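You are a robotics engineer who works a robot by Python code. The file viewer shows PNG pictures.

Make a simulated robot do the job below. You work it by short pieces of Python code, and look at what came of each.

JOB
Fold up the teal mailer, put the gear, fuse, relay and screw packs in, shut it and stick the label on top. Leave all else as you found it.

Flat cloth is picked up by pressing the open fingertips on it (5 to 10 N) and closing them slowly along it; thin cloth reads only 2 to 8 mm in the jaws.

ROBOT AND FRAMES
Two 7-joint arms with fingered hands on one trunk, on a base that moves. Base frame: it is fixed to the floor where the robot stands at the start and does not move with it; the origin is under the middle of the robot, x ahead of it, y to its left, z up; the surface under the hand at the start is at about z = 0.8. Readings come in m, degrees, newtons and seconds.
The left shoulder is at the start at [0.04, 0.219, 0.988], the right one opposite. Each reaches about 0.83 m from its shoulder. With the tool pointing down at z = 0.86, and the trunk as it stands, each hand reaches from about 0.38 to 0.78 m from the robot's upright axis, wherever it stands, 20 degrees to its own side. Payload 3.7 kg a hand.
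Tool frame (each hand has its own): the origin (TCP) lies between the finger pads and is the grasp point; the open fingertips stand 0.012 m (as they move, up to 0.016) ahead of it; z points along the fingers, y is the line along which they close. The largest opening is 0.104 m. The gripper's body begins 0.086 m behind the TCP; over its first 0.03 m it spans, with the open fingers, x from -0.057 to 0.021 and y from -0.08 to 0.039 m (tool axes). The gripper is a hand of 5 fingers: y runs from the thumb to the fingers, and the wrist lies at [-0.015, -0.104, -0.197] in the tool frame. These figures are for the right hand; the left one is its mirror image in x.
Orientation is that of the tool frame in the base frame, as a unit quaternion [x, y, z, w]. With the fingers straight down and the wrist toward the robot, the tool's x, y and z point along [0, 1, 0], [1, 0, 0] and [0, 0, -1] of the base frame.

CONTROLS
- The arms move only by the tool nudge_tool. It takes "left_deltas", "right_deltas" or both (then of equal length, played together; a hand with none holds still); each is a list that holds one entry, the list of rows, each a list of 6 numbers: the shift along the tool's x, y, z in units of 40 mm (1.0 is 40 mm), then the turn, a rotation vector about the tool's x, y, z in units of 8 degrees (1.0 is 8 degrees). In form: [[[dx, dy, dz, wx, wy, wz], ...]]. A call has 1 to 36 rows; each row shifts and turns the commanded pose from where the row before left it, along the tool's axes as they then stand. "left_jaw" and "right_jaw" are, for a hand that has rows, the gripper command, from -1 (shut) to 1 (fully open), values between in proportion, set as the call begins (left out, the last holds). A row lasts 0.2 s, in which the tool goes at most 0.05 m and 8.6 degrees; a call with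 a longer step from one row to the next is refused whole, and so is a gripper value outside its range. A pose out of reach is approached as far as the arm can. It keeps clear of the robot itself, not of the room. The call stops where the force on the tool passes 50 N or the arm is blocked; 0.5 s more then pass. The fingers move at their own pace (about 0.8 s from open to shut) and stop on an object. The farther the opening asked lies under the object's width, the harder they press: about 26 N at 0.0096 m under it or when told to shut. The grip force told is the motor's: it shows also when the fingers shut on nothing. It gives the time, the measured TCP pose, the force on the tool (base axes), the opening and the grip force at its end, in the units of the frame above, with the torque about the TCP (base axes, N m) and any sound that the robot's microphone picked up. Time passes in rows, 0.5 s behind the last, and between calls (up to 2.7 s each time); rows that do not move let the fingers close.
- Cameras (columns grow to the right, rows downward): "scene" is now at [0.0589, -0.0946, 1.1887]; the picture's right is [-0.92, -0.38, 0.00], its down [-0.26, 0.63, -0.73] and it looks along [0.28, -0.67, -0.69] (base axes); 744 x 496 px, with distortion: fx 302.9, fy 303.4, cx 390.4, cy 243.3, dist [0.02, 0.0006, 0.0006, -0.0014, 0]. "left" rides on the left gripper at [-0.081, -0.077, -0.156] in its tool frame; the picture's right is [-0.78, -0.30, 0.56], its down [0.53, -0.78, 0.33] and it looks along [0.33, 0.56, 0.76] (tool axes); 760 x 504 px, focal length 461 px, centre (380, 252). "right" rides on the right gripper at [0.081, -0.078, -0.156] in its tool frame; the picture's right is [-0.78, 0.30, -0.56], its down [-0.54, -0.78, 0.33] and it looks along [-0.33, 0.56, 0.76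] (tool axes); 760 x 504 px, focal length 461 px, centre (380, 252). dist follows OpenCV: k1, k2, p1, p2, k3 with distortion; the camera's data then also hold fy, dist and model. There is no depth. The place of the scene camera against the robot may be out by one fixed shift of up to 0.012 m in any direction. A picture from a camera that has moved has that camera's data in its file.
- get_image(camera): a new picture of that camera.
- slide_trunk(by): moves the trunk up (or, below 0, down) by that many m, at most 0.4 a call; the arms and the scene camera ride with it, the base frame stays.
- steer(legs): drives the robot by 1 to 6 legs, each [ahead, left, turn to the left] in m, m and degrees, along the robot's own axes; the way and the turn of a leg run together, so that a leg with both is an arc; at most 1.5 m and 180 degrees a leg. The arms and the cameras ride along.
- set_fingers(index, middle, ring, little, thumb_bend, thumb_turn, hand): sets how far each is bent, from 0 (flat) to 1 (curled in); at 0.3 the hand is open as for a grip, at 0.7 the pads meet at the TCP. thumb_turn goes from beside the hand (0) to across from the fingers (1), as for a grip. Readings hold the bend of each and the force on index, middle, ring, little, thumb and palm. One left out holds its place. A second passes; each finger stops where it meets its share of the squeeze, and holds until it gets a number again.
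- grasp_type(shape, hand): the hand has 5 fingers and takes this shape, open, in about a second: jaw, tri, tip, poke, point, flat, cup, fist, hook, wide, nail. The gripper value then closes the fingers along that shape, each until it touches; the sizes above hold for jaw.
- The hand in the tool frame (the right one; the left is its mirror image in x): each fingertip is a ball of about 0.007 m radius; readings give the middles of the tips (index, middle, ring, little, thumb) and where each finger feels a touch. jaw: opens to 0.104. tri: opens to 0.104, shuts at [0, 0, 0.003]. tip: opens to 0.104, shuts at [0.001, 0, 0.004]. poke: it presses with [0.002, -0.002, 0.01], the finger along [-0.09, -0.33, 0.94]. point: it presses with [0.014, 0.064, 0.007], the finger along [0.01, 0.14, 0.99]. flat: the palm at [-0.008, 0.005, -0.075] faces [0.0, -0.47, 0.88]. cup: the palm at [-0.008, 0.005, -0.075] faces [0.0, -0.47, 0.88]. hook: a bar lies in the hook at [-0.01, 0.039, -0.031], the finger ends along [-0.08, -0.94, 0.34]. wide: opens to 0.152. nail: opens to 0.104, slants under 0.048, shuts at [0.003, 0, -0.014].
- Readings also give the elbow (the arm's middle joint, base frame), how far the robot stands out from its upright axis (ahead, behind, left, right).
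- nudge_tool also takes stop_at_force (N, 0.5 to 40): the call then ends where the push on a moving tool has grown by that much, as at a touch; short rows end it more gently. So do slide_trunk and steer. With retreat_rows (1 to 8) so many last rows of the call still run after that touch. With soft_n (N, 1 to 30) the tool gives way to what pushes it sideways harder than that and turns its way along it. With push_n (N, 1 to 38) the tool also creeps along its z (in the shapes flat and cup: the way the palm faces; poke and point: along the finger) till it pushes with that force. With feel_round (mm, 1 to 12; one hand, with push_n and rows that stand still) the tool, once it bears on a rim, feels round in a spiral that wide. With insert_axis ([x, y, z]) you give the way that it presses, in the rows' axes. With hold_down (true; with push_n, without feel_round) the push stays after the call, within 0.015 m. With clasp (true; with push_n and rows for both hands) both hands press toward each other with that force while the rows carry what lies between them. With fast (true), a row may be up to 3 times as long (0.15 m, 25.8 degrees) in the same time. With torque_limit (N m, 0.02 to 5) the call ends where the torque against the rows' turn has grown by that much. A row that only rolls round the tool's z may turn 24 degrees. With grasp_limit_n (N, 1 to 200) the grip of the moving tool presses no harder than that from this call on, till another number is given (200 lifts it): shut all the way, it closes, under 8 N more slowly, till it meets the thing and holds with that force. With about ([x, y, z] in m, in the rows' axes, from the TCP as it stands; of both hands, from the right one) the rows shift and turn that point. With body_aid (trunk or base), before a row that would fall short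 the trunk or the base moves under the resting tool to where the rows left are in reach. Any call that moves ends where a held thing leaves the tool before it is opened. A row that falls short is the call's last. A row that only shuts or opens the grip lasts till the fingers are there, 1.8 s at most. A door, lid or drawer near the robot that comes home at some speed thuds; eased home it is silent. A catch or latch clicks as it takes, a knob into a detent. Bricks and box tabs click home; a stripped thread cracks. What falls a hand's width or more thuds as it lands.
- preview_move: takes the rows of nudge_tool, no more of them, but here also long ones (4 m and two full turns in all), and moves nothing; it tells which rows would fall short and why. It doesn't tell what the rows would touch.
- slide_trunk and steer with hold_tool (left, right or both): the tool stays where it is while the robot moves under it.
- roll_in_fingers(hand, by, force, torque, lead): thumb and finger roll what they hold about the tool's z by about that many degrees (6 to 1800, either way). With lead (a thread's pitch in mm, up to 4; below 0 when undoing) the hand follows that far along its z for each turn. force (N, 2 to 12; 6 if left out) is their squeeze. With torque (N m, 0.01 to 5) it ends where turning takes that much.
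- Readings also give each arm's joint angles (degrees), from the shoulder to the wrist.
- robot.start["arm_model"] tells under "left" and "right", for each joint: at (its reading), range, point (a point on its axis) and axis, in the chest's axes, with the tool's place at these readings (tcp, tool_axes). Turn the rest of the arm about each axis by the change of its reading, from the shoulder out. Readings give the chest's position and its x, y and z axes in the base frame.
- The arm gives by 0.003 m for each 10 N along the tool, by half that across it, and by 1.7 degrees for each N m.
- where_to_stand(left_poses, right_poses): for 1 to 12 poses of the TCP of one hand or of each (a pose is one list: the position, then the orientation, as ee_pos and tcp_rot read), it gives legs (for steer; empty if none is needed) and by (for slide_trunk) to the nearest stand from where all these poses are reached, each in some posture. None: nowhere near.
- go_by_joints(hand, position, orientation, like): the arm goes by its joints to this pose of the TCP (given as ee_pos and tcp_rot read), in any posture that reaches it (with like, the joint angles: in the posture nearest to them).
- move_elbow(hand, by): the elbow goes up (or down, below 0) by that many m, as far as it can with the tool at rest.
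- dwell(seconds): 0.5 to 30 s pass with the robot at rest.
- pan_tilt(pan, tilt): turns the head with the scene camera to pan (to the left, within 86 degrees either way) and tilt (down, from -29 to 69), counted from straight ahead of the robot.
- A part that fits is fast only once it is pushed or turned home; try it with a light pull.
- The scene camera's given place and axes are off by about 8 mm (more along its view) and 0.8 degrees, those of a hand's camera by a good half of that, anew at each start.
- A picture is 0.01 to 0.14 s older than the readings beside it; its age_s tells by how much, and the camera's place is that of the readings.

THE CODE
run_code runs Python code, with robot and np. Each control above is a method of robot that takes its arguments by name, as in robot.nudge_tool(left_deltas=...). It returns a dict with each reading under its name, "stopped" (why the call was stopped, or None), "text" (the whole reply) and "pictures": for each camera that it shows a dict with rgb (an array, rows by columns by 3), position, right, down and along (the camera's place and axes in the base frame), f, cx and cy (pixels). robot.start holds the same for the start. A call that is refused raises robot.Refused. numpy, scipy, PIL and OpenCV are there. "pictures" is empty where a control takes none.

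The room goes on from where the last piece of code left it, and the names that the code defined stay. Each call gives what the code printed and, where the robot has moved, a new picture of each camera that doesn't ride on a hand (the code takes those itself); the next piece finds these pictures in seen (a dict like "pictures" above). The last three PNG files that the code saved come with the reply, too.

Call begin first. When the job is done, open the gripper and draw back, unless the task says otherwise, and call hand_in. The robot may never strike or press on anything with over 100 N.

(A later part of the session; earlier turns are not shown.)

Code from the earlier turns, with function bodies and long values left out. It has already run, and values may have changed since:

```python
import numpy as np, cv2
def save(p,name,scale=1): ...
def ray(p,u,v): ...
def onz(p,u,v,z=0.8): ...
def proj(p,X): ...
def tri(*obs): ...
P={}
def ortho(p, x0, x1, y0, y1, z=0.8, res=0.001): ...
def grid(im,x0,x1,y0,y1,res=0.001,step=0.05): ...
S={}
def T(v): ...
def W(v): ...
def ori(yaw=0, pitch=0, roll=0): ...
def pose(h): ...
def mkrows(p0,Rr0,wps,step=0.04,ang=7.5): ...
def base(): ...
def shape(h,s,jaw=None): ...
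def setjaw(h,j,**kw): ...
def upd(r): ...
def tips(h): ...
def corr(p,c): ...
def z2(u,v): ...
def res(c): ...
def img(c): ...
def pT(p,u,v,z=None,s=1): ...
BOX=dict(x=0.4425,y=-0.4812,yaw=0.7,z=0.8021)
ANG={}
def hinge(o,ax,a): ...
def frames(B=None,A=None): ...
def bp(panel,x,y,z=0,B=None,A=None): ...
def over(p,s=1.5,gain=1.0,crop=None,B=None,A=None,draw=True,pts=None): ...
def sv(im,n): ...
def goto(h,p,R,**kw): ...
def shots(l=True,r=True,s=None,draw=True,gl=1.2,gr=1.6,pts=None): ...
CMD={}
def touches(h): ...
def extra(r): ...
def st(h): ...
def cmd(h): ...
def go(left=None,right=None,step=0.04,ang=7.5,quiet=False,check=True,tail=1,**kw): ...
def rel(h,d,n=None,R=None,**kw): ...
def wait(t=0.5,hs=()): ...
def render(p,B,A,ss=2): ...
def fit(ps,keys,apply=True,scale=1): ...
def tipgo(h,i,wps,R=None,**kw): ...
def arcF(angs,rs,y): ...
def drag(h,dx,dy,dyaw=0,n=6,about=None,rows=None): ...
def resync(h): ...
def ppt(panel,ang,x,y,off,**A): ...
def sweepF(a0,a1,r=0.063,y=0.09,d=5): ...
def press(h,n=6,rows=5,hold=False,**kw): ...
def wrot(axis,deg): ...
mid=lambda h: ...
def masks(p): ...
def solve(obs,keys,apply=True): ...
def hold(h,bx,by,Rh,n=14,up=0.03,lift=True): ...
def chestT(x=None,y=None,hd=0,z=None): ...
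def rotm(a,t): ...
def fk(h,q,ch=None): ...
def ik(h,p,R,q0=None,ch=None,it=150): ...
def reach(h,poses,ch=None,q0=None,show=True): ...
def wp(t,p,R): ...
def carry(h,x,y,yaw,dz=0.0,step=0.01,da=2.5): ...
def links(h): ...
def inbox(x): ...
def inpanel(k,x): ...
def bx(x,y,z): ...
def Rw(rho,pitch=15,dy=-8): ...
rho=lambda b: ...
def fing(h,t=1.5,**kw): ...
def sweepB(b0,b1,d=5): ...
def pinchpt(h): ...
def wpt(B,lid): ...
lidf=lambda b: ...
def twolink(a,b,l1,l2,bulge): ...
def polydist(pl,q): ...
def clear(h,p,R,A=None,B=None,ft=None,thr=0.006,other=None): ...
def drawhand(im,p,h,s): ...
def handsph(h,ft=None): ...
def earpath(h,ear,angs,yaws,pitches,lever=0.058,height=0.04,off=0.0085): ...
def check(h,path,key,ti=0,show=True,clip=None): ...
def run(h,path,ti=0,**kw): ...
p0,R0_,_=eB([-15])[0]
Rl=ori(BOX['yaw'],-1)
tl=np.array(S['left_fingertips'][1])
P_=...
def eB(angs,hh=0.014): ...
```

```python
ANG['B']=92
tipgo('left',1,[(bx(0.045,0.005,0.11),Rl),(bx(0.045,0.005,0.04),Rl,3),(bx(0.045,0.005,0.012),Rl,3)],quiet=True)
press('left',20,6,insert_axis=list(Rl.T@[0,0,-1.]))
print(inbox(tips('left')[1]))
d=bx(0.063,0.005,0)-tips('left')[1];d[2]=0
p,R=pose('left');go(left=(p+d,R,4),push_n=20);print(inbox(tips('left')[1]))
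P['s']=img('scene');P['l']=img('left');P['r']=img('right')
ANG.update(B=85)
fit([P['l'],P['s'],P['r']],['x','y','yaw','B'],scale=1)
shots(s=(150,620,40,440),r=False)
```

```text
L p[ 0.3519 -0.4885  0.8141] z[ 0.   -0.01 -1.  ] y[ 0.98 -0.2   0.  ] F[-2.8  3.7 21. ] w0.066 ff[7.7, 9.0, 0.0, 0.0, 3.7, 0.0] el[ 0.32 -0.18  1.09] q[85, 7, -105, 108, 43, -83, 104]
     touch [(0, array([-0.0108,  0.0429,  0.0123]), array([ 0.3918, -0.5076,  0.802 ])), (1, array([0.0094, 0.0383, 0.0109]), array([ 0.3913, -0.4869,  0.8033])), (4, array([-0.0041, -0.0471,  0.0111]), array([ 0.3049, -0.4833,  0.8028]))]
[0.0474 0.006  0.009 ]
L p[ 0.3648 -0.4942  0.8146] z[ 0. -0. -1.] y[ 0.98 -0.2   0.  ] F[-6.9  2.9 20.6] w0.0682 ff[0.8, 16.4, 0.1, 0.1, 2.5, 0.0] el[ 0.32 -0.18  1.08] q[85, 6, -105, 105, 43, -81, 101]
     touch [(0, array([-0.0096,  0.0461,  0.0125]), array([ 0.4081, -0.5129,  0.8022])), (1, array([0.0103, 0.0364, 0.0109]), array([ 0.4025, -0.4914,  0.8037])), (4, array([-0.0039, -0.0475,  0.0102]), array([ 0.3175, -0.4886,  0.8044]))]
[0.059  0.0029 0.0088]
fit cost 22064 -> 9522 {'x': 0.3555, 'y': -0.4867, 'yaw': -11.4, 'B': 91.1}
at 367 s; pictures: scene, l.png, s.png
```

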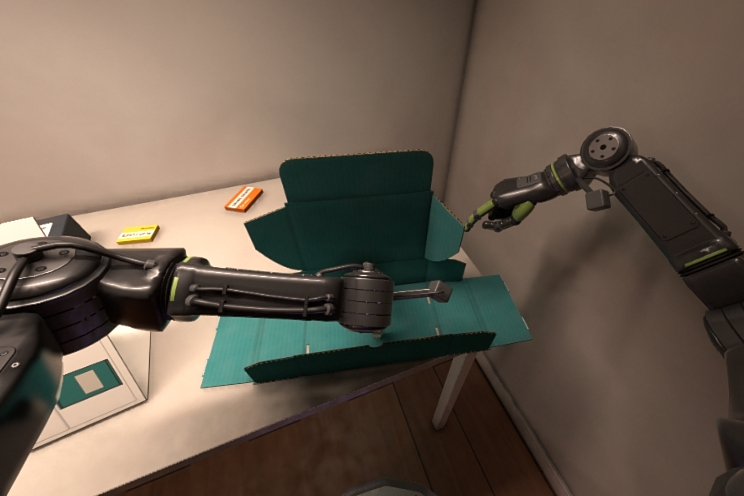

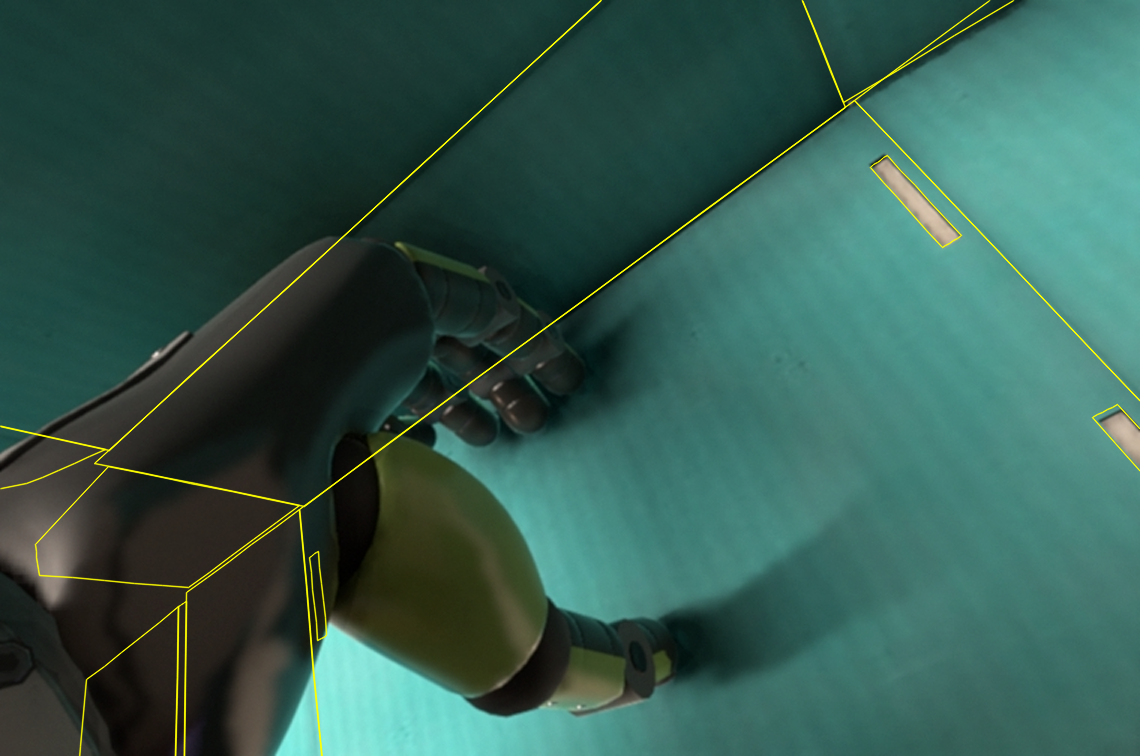

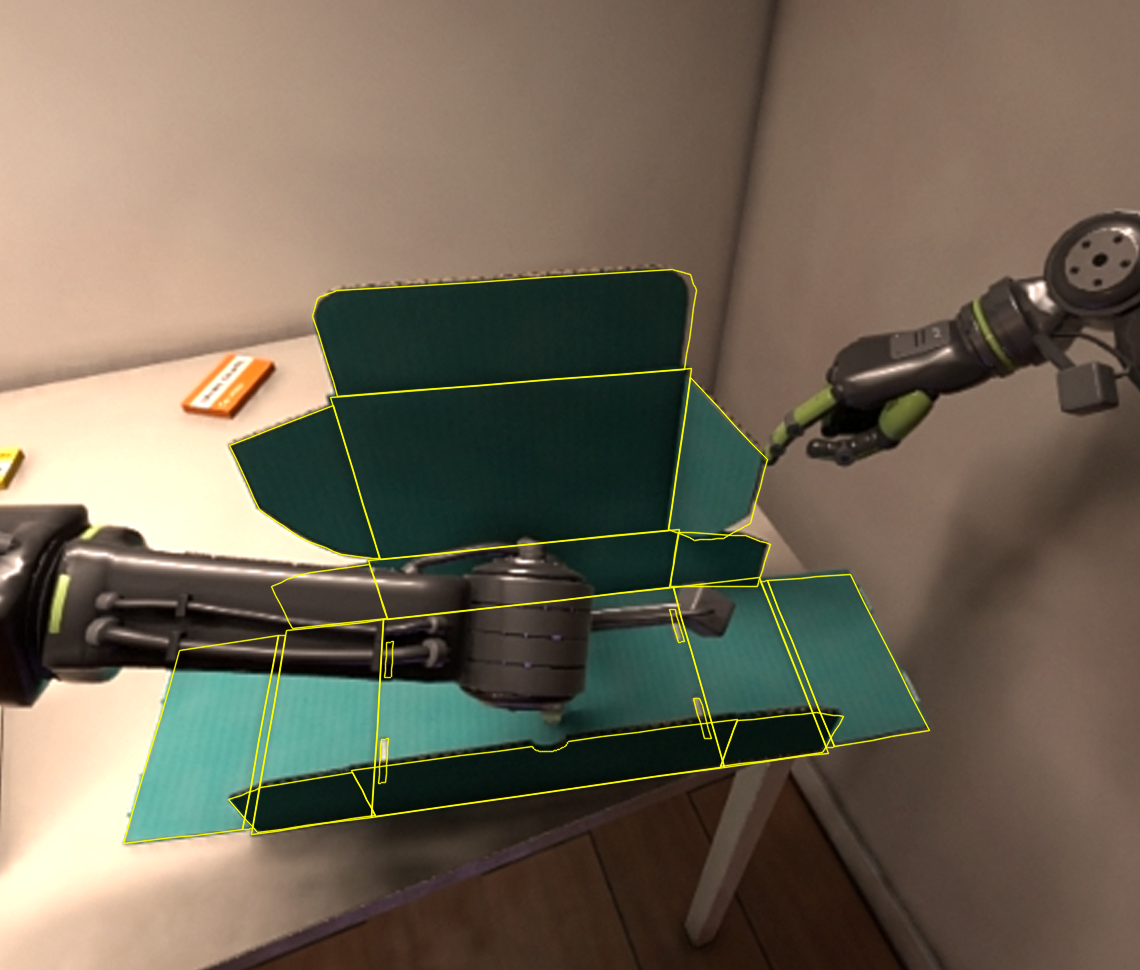

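```python
fing('left',little=0.02,t=2);st('left')
P['s']=img('scene');P['l']=img('left');P['r']=img('right')
ANG.update(B=86)
fit([P['l'],P['s'],P['r']],['x','y','yaw','B'],scale=1)
print(inbox(tips('left')[3]))
shots(s=(150,620,40,440),l=False)
```

```text
bend [0.45, 0.47, 0.44, 0.36, 0.43, 0.99] ff [0.7, 13.7, 0.1, 0.1, 4.3, 0.0]
    [[-0.0062, 0.0398, 0.0034], [0.0109, 0.038, 0.0027], [0.0282, 0.0422, 0.0], [0.0451, 0.0508, -0.0169], [-0.0005, -0.043, 0.0029]]
L p[ 0.3648 -0.4957  0.8137] z[-0. -0. -1.] y[ 0.98 -0.2  -0.  ] F[-4.2  1.2 18.1] w0.0682 ff[0.7, 13.7, 0.1, 0.1, 4.3, 0.0] el[ 0.32 -0.18  1.08] q[85, 7, -105, 104, 44, -81, 101]
     touch [(0, array([-0.009 ,  0.0434,  0.0114]), array([ 0.4054, -0.5133,  0.8023])), (1, array([0.0103, 0.037 , 0.0107]), array([ 0.4031, -0.4931,  0.8029])), (4, array([-0.0036, -0.0476,  0.0118]), array([ 0.3174, -0.4895,  0.802 ]))]
fit cost 15777 -> 9636 {'x': 0.3555, 'y': -0.4867, 'yaw': -11.5, 'B': 90.0}
[0.0619 0.0379 0.0284]
at 370 s; pictures: scene, r.png, s.png
```

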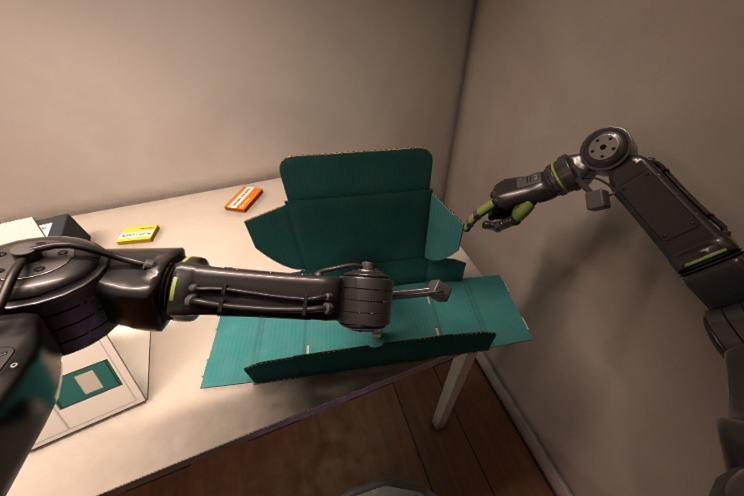

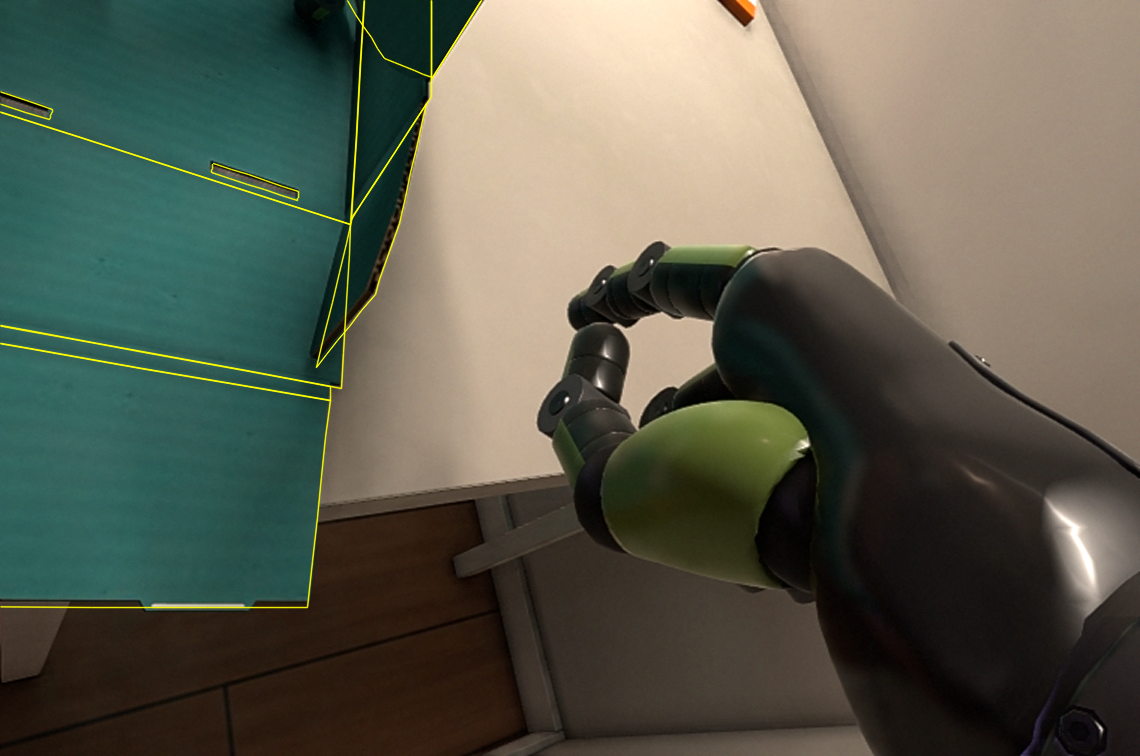

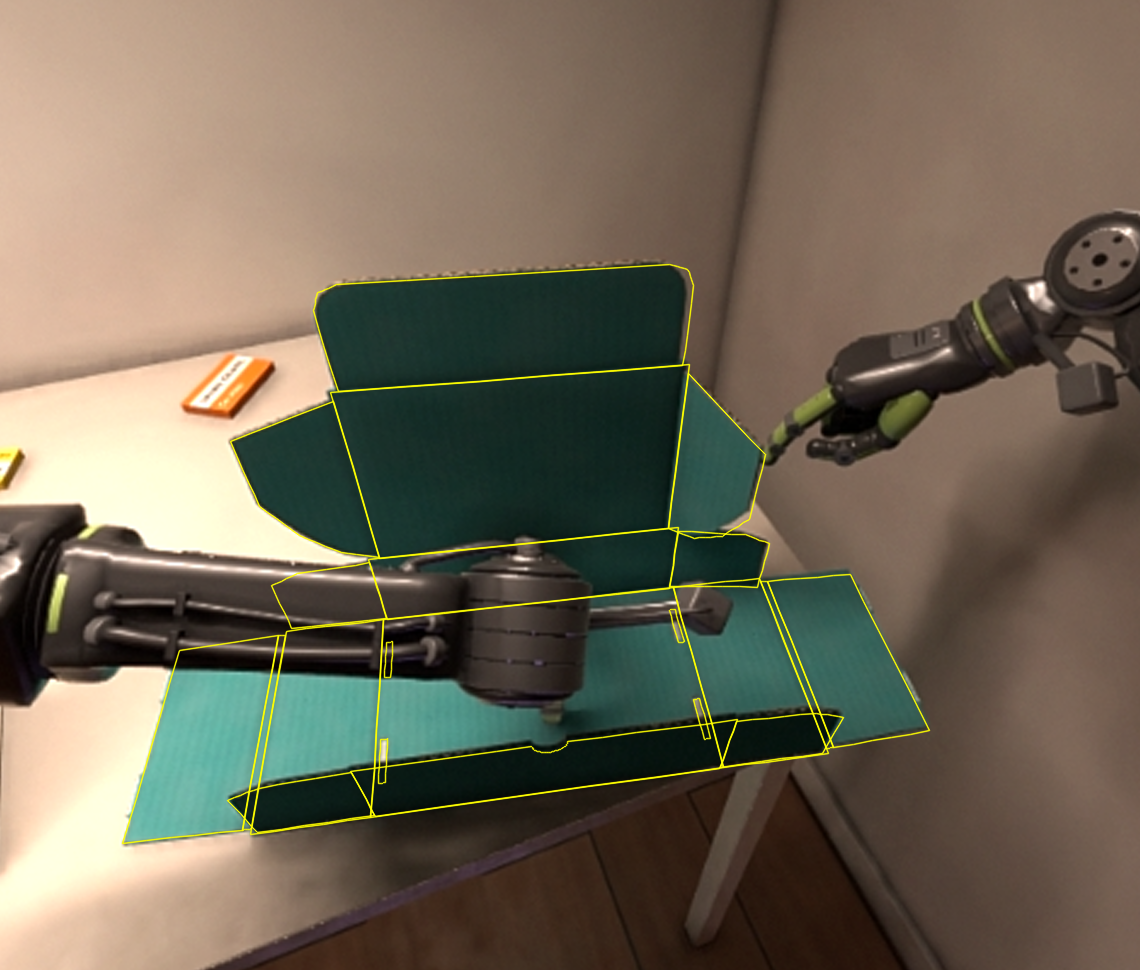

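```python
wait(2);print(S['left_bend'])
tl=np.array(S['left_fingertips'][1]);p,R=pose('left');c=p+R@tl;CMD.pop('left',None)
tipgo('left',tl,[(c+[0,0,-0.003],ori(BOX['yaw'],-9),4)])
press('left',18,4,insert_axis=list(pose('left')[1].T@[0,0,-1.]))
P['s']=img('scene');P['l']=img('left');P['r']=img('right')
ANG.update(B=86)
fit([P['l'],P['s'],P['r']],['x','y','yaw','B'],scale=1)
print(S['left_bend'],inbox(tips('left')[3]),inbox(tips('left')[1]))
```

```text
[0.45, 0.47, 0.44, 0.36, 0.43, 0.99]
   >> ['stopped in row 3 (left hand): the held thing left the tool; the commanded pose is now the measured one']
L p[ 0.3685 -0.4953  0.8158] z[-0.03  0.   -1.  ] y[ 0.98 -0.21 -0.03] F[-0.6 -0.   3.4] w0.0655 ff[0.0, 3.6, 0.0, 0.0, 0.0, 0.0] el[ 0.32 -0.17  1.08] q[85, 7, -104, 104, 45, -80, 99]
     touch [(1, array([0.0107, 0.0392, 0.012 ]), array([ 0.4087, -0.4929,  0.8027]))]
     tip [ 0.4079 -0.4925  0.812 ]
L p[ 0.3704 -0.4965  0.8134] z[-0.01 -0.   -1.  ] y[ 0.98 -0.2  -0.01] F[-1.1  1.2 18.3] w0.0649 ff[5.8, 9.9, 0.1, 0.0, 2.3, 0.0] el[ 0.32 -0.18  1.08] q[84, 7, -104, 103, 44, -80, 99]
     touch [(0, array([-0.0086,  0.0431,  0.0112]), array([ 0.4107, -0.5137,  0.8017])), (1, array([0.0101, 0.0379, 0.0111]), array([ 0.4094, -0.4943,  0.8018])), (4, array([-0.0037, -0.0442,  0.0125]), array([ 0.3262, -0.4912,  0.8015]))]
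fit cost 12426 -> 10265 {'x': 0.3555, 'y': -0.4855, 'yaw': -11.6, 'B': 83.9}
[0.45, 0.46, 0.44, 0.33, 0.45, 0.99] [0.0704 0.0373 0.0277] [0.0545 0.0029 0.0075]
at 374 s; pictures: scene
```

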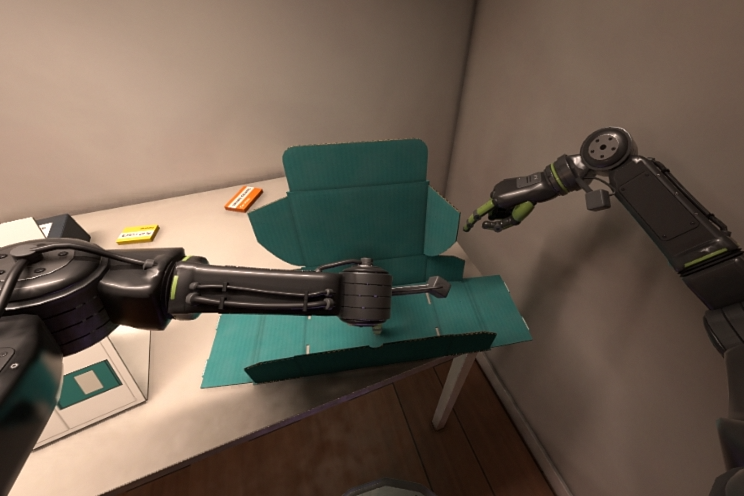

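```python
ANG['eBR']=3
def eB(angs,hh=0.022): 
    angs=np.array(angs,float);return earpath('right','eBR',angs,np.interp(angs,[0,60,130],[88,82,70]),np.interp(angs,[0,60,130],[4,12,20]),height=hh,lever=0.06)
p0,R0_,_=eB([-18])[0]
print(inbox(tips('right')[0]),inbox(p0))
tipgo('right',0,[(bx(0.125,-0.205,0.10),R0_),(p0,R0_,4)]);links('right')
r=run('right',eB(np.arange(-12,61,6)),stop_at_force=6);links('right')
ANG['eBR']=60
shots(s=(250,620,100,440),l=False)
```

```text
[ 0.1294 -0.2103  0.0981] [ 0.1108 -0.1764  0.0191]
R p[ 0.4263 -0.7445  0.8175] err[-1.1  1.   1. ] z[ 0.01  0.07 -1.  ] y[0.23 0.97 0.07] F[ 0.4 -0.1 -0.4] w0.0961 ff[0.1, 0.0, 0.1, 0.0, 0.0, 0.1] el[ 0.13 -0.84  0.98] q[47, 46, -32, 68, 94, -89, -75]
     tip [ 0.4277 -0.6796  0.8222]
    right elbow [ 0.123 -0.838  0.975] wrist [ 0.414 -0.859  1.009]
R p[ 0.3496 -0.7107  0.8182] err[-2.4  1.6  2.6] z[ 0.07  0.19 -0.98] y[0.33 0.92 0.2 ] F[ 2.  -0.5 -0.4] w0.0001 ff[0.9, 0.1, 0.0, 0.1, 0.0, 0.1] el[ 0.03 -0.88  0.97] q[24, 59, -22, 94, 105, -73, -66]
     touch [(0, array([0.019 , 0.0687, 0.0052]), array([ 0.3547, -0.6399,  0.827 ]))]
     tip [ 0.3575 -0.6474  0.8313]
    right elbow [ 0.026 -0.876  0.97 ] wrist [ 0.317 -0.847  0.992]
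at 381 s; pictures: scene, r.png, s.png
```

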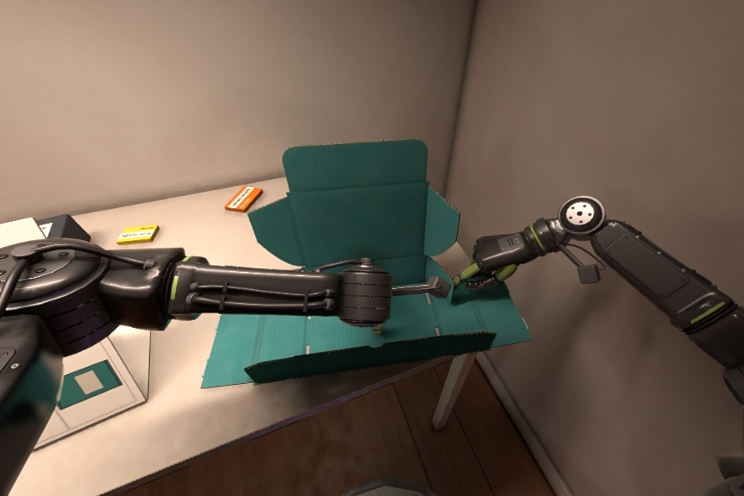

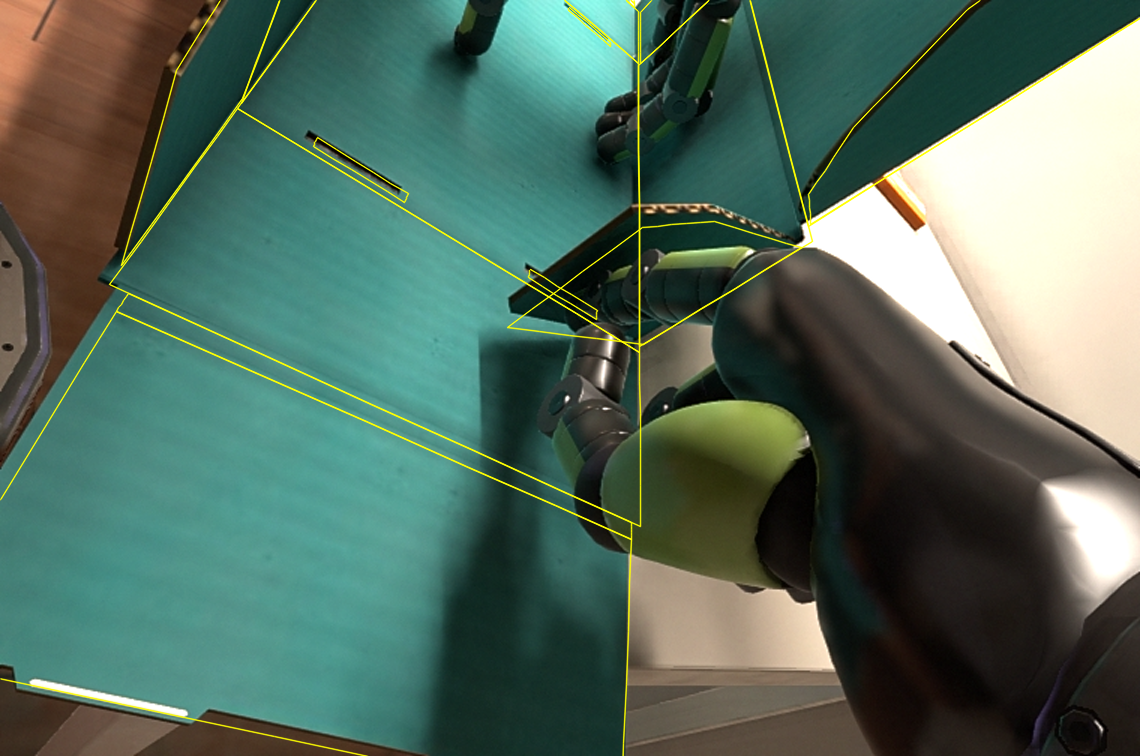

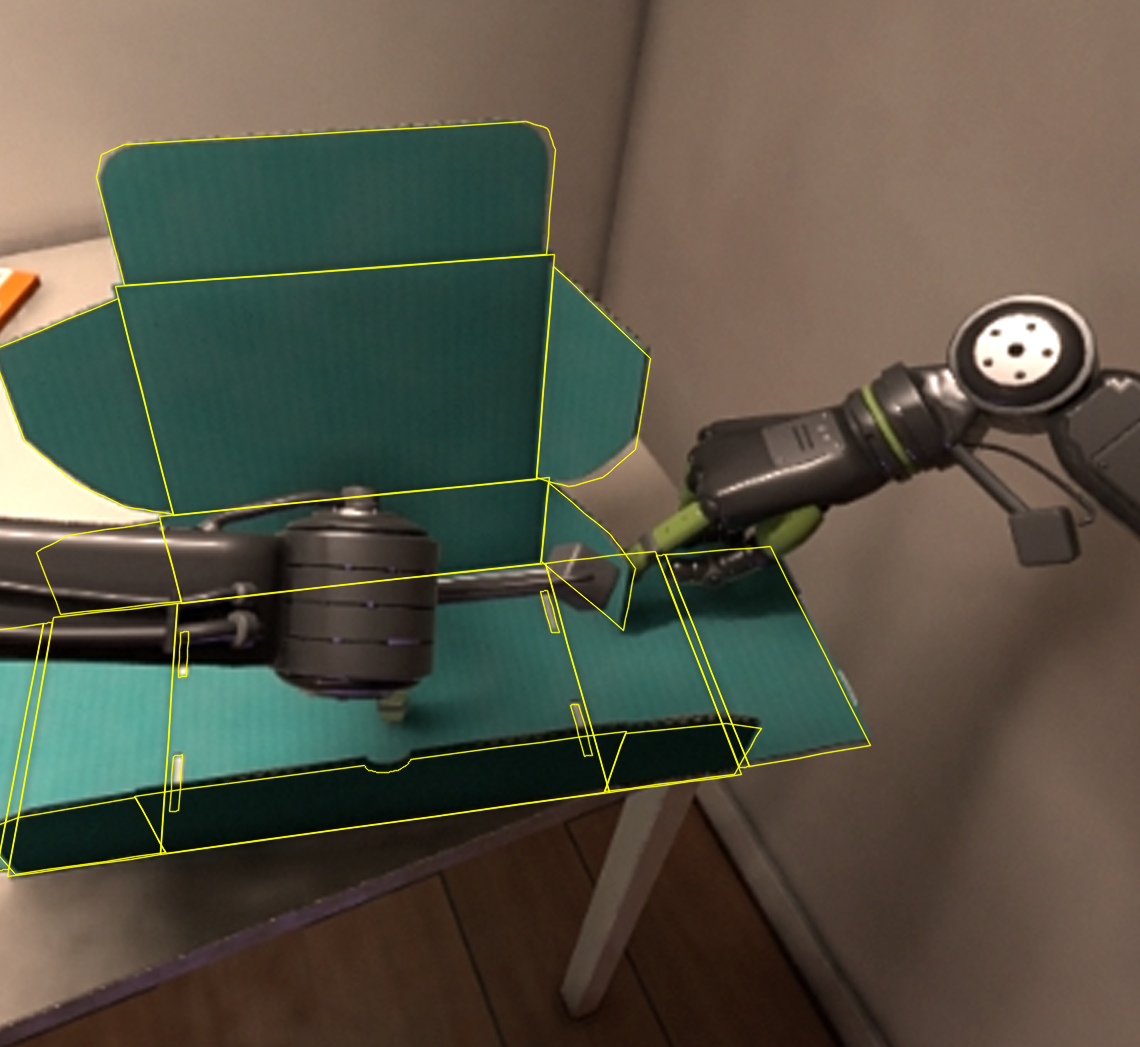

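```python
r=run('right',eB(np.linspace(66,126,11)),stop_at_force=6);links('right')
ANG['eBR']=126;P['ra']=img('right');sv(over(P['ra'],gain=1.6),'a.png')
r=run('right',eB(np.linspace(118,62,8)));
ANG['eBR']=90
shots(s=(250,620,100,440),l=False)
```

```text
R p[ 0.3482 -0.6411  0.81  ] err[-0.2  0.9  1.8] z[ 0.17  0.28 -0.94] y[0.48 0.81 0.33] F[-0.2 -1.5  0.5] w0.0001 ff[1.0, 0.1, 0.1, 0.0, 0.0, 0.0] el[-0.   -0.87  0.95] q[12, 58, -20, 107, 100, -53, -52]
     touch [(0, array([0.011 , 0.071 , 0.0047]), array([ 0.3739, -0.5766,  0.8289]))]
     tip [ 0.3676 -0.5824  0.8307]
    right elbow [-0.004 -0.87   0.951] wrist [ 0.277 -0.786  0.963]
R p[ 0.3495 -0.7087  0.8172] err[-0.8  1.7  1.3] z[ 0.07  0.2  -0.98] y[0.34 0.92 0.21] F[-0.1 -0.3  0.2] w0.0959 ff[0.0, 0.0, 0.1, 0.0, 0.0, 0.0] el[ 0.02 -0.88  0.96] q[22, 59, -21, 94, 106, -72, -65]
     tip [ 0.3581 -0.6459  0.8307]
at 387 s; pictures: scene, a.png, r.png, s.png
```

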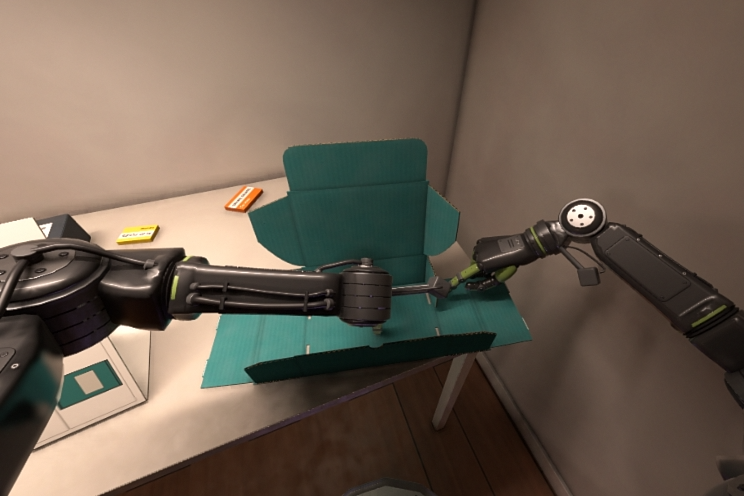

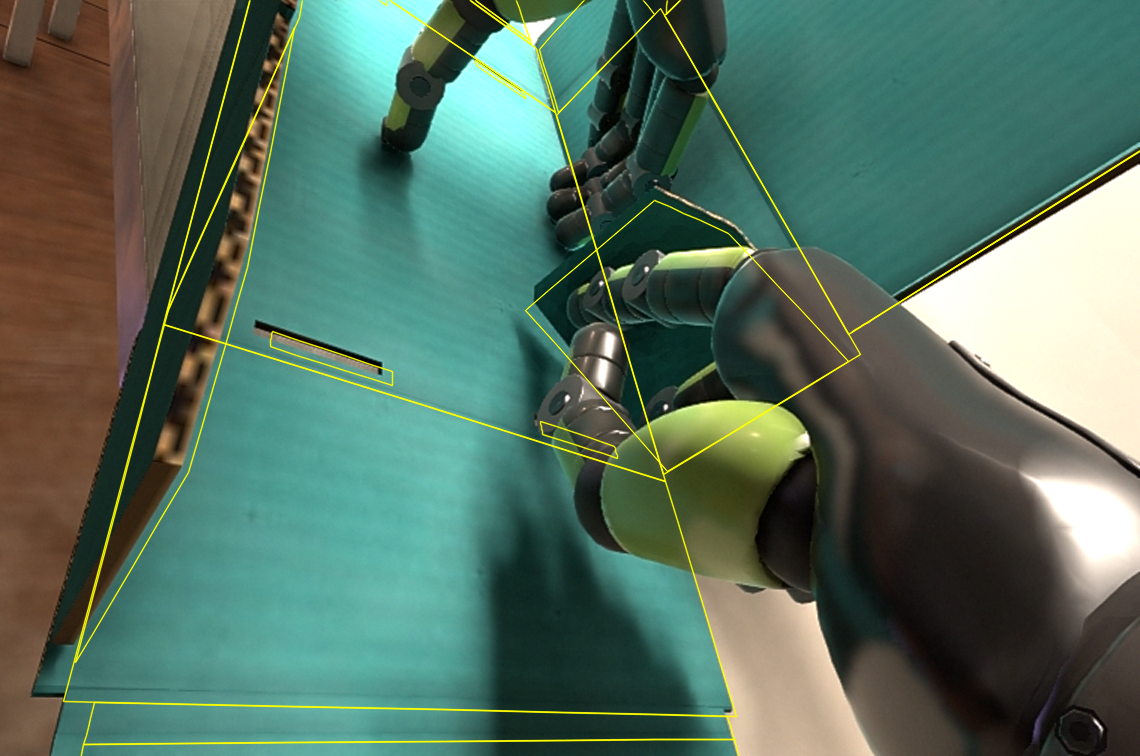

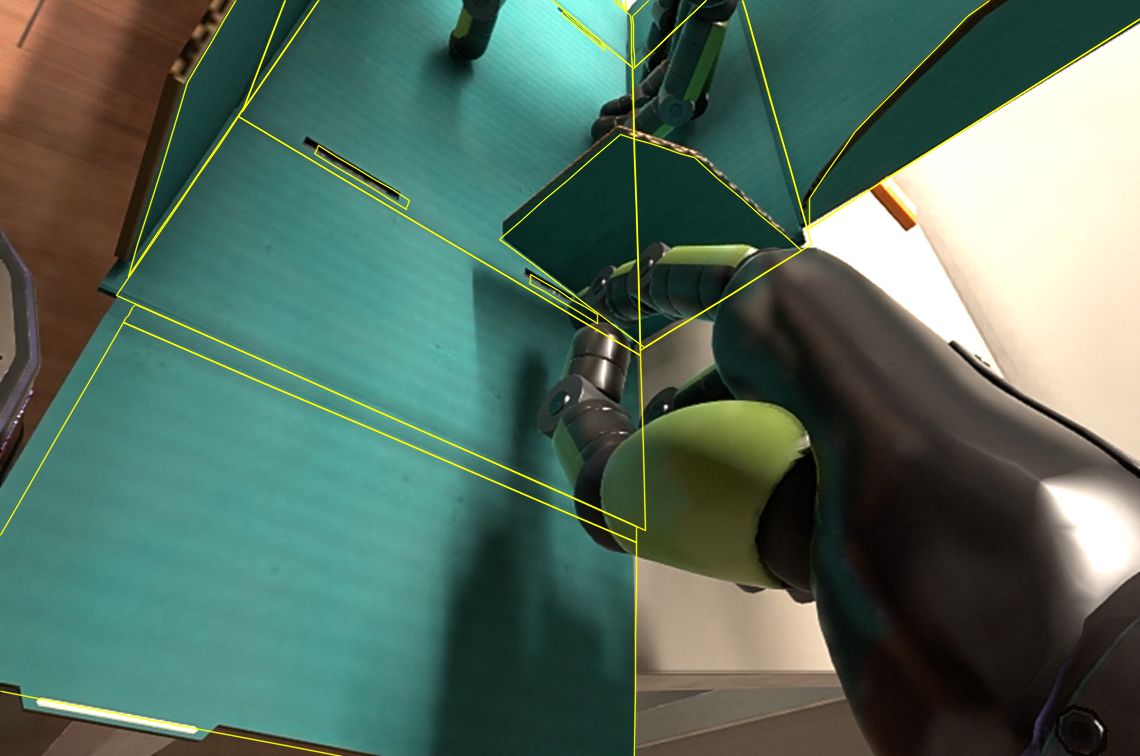

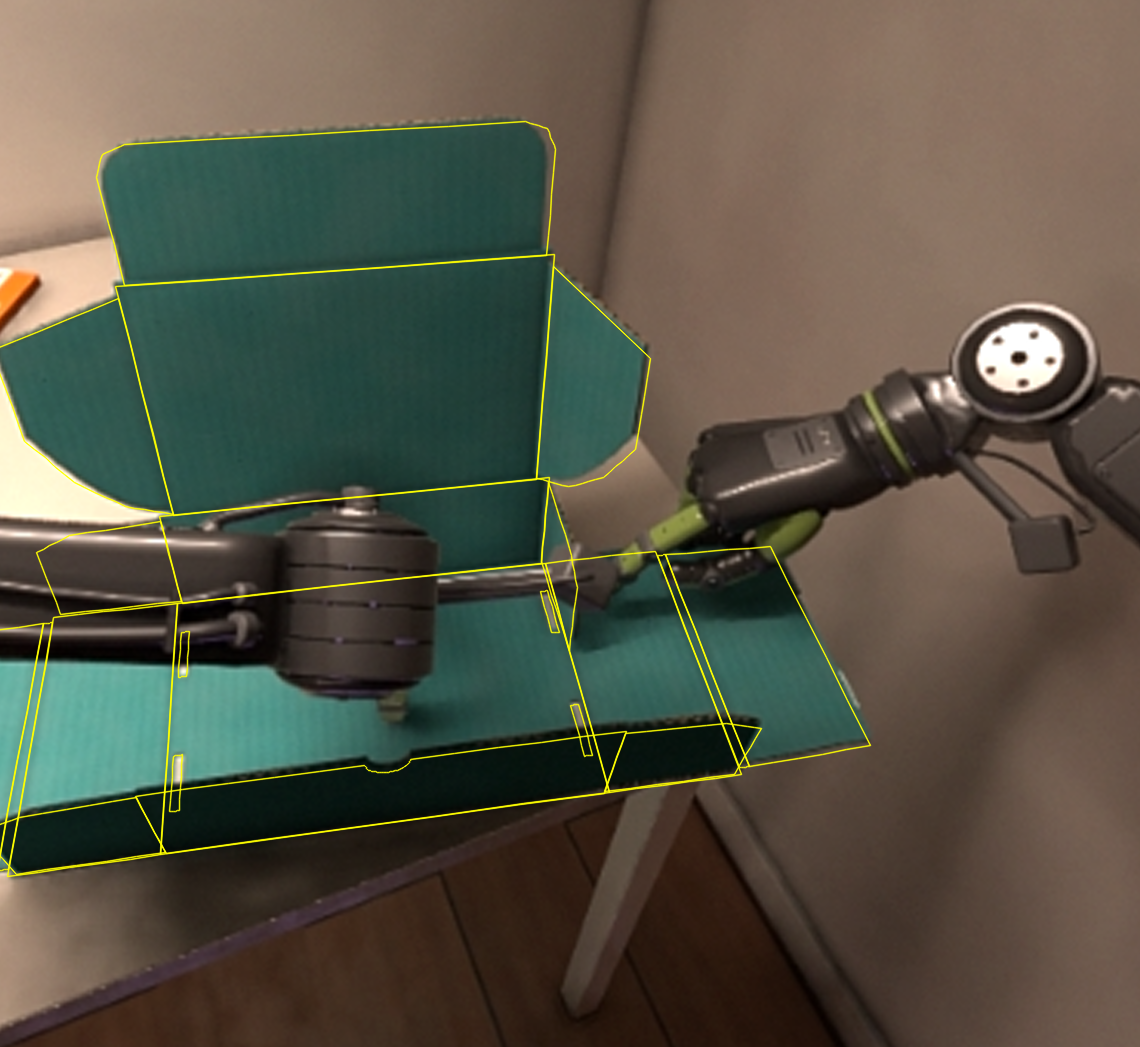

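```python
shots(1,1,s=(0,744,0,496)); st('left'); st('right'); base()
```

```text
L p[ 0.3702 -0.4967  0.8133] z[-0.01 -0.   -1.  ] y[ 0.98 -0.2  -0.01] F[ 0.5  1.8 16.8] w0.0649 ff[5.2, 9.3, 0.0, 0.0, 2.8, 0.1] el[ 0.32 -0.18  1.08] q[84, 7, -104, 103, 44, -80, 99]
     touch [(0, array([-0.0094,  0.0428,  0.0109]), array([ 0.41  , -0.5146,  0.8019])), (1, array([0.0102, 0.0377, 0.0108]), array([ 0.409 , -0.4944,  0.802 ])), (4, array([-0.0043, -0.0439,  0.0119]), array([ 0.3261, -0.4921,  0.802 ]))]
R p[ 0.3495 -0.7087  0.8172] err[-0.8  1.7  1.3] z[ 0.07  0.2  -0.98] y[0.34 0.92 0.21] F[-0.1 -0.3  0.2] w0.0959 ff[0.0, 0.0, 0.1, 0.0, 0.0, 0.0] el[ 0.02 -0.88  0.96] q[22, 59, -21, 94, 106, -72, -65]
base [-0.0562 -0.3796] -5.099999999999998 chest z 1.1168 [0.505, 0.372, 0.296, 0.561]
at 387 s; pictures: l.png, r.png, s.png
```

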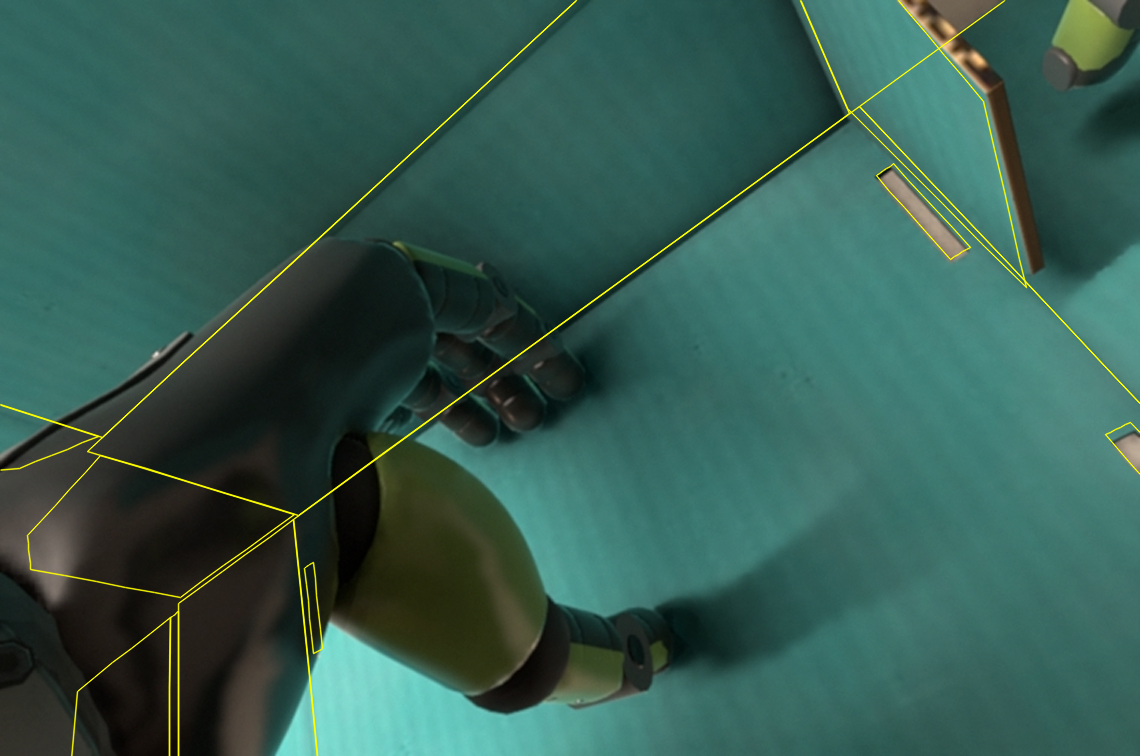

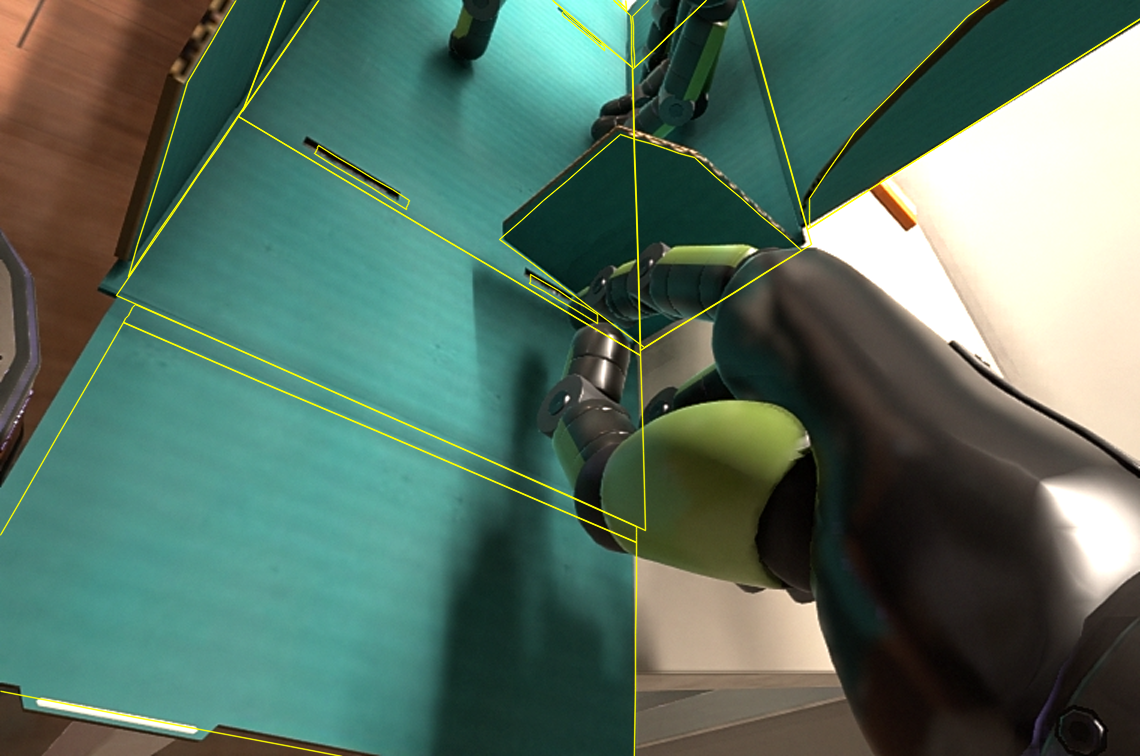

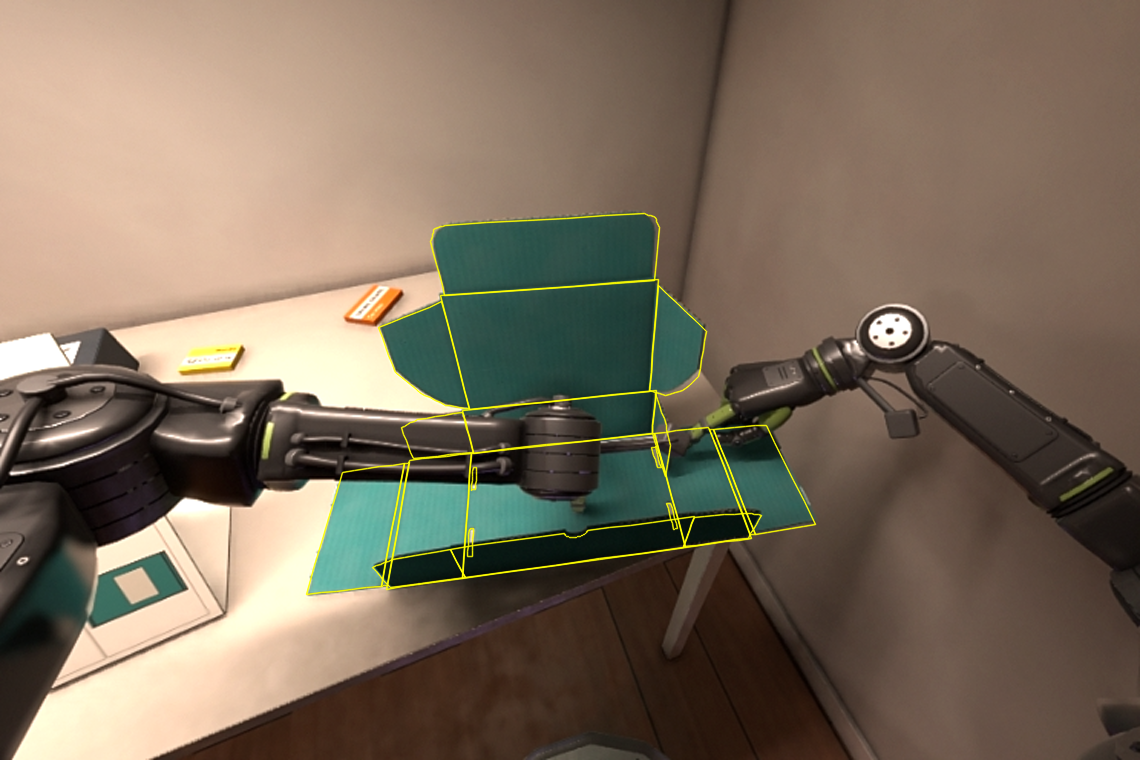

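```python
Rl=ori(BOX['yaw'],0)
for x in (-0.015,-0.02,-0.025,-0.03):
    p=bx(x,0.01,0);p[2]=0.8135
    print(x,[ (a,clear('left',p,Rl,{'F':a},thr=0.004,other=(np.array([0,-2,0.]),np.eye(3)))) for a in (90,84)])
pl=bx(-0.025,0.01,0);pl[2]=0.8135
ANG['B']=90
ANG['F']=84
angs=[-12,0,20,40,60,80,100,115,127]
yaws=[15,15,25,40,55,70,85,95,100]
pit=[10,10,10,10,12,15,18,20,20]
path=earpath('right','eFR',angs,yaws,pit,lever=0.06,height=0.025)
t=np.array(S['right_fingertips'][0]);q=None
for p,R,a in path:
    P_=p-R@t;q,e,pts=ik('right',P_,R,q)
    print(a,np.round(p,3),'ik%.3f'%e,np.round(q).astype(int),'el',np.round(pts[3],2),clear('right',P_,R,{'eFR':max(a,0)},other=(pl,Rl)))
```

```text
-0.015 [(90, {'f2/base': 3, 'th/base': 0, 'f0/base': 1, 'f1/base': 0, 'table:f1': 2}), (84, {'f2/base': 3, 'th/base': 0, 'f0/base': 1, 'f1/base': 0, 'table:f1': 2})]
-0.02 [(90, {'f2/base': 3, 'th/base': 0, 'f0/base': 1, 'f1/base': 0, 'th/F': 1, 'thenar/F': 4, 'table:f1': 2}), (84, {'f2/base': 3, 'th/base': 0, 'f0/base': 1, 'f1/base': 0, 'table:f1': 2})]
-0.025 [(90, {'f2/base': 3, 'th/base': 0, 'f0/base': 1, 'f1/base': 0, 'th/F': -4, 'thenar/F': -1, 'table:f1': 2}), (84, {'f2/base': 3, 'th/base': 0, 'f0/base': 1, 'f1/base': 0, 'th/F': 0, 'table:f1': 2})]
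-0.03 [(90, {'f2/base': 3, 'th/base': 0, 'f0/base': 1, 'f1/base': 0, 'th/F': -9, 'thenar/F': -6, 'table:f1': 2}), (84, {'f2/base': 3, 'th/base': 0, 'f0/base': 1, 'f1/base': 0, 'th/F': -5, 'thenar/F': 1, 'table:f1': 2})]
-12 [ 0.217 -0.64   0.825] ik0.069 [-57  32  25 142  44 -39  -1] el [-0.26 -0.76  0.96] {}
0 [ 0.228 -0.645  0.826] ik0.064 [-51  31  26 142  45 -46  -2] el [-0.25 -0.76  0.94] {'f0/eFR': 0}
20 [ 0.249 -0.649  0.828] ik0.033 [-47  42  28 142  53 -50  -3] el [-0.21 -0.81  0.95] {'f0/eFR': 0}
40 [ 0.269 -0.645  0.83 ] ik0.000 [-45  54  29 140  65 -49 -11] el [-0.17 -0.85  0.98] {'f0/eFR': 1}
60 [ 0.287 -0.634  0.832] ik0.000 [-38  66  21 128  88 -43 -32] el [-0.12 -0.89  1.01] {'f0/eFR': 0}
80 [ 0.301 -0.618  0.833] ik0.000 [-13  72  -2 117 108 -47 -56] el [-0.06 -0.9   1.02] {'f0/eFR': 0}
100 [ 0.308 -0.598  0.833] ik0.000 [ 10  61 -16 105 111 -66 -68] el [-0.01 -0.88  0.97] {'f0/eFR': 1}
115 [ 0.308 -0.582  0.833] ik0.000 [ 19  55 -22  97 112 -76 -74] el [ 0.02 -0.86  0.95] {'f0/eFR': 1}
127 [ 0.306 -0.57   0.833] ik0.000 [ 24  52 -25  95 111 -80 -76] el [ 0.04 -0.85  0.94] {'f0/eFR': 1, 'f1/eBR': 2, 'palm/wR': 5}
at 387 s; pictures: none, as the robot has not moved
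```

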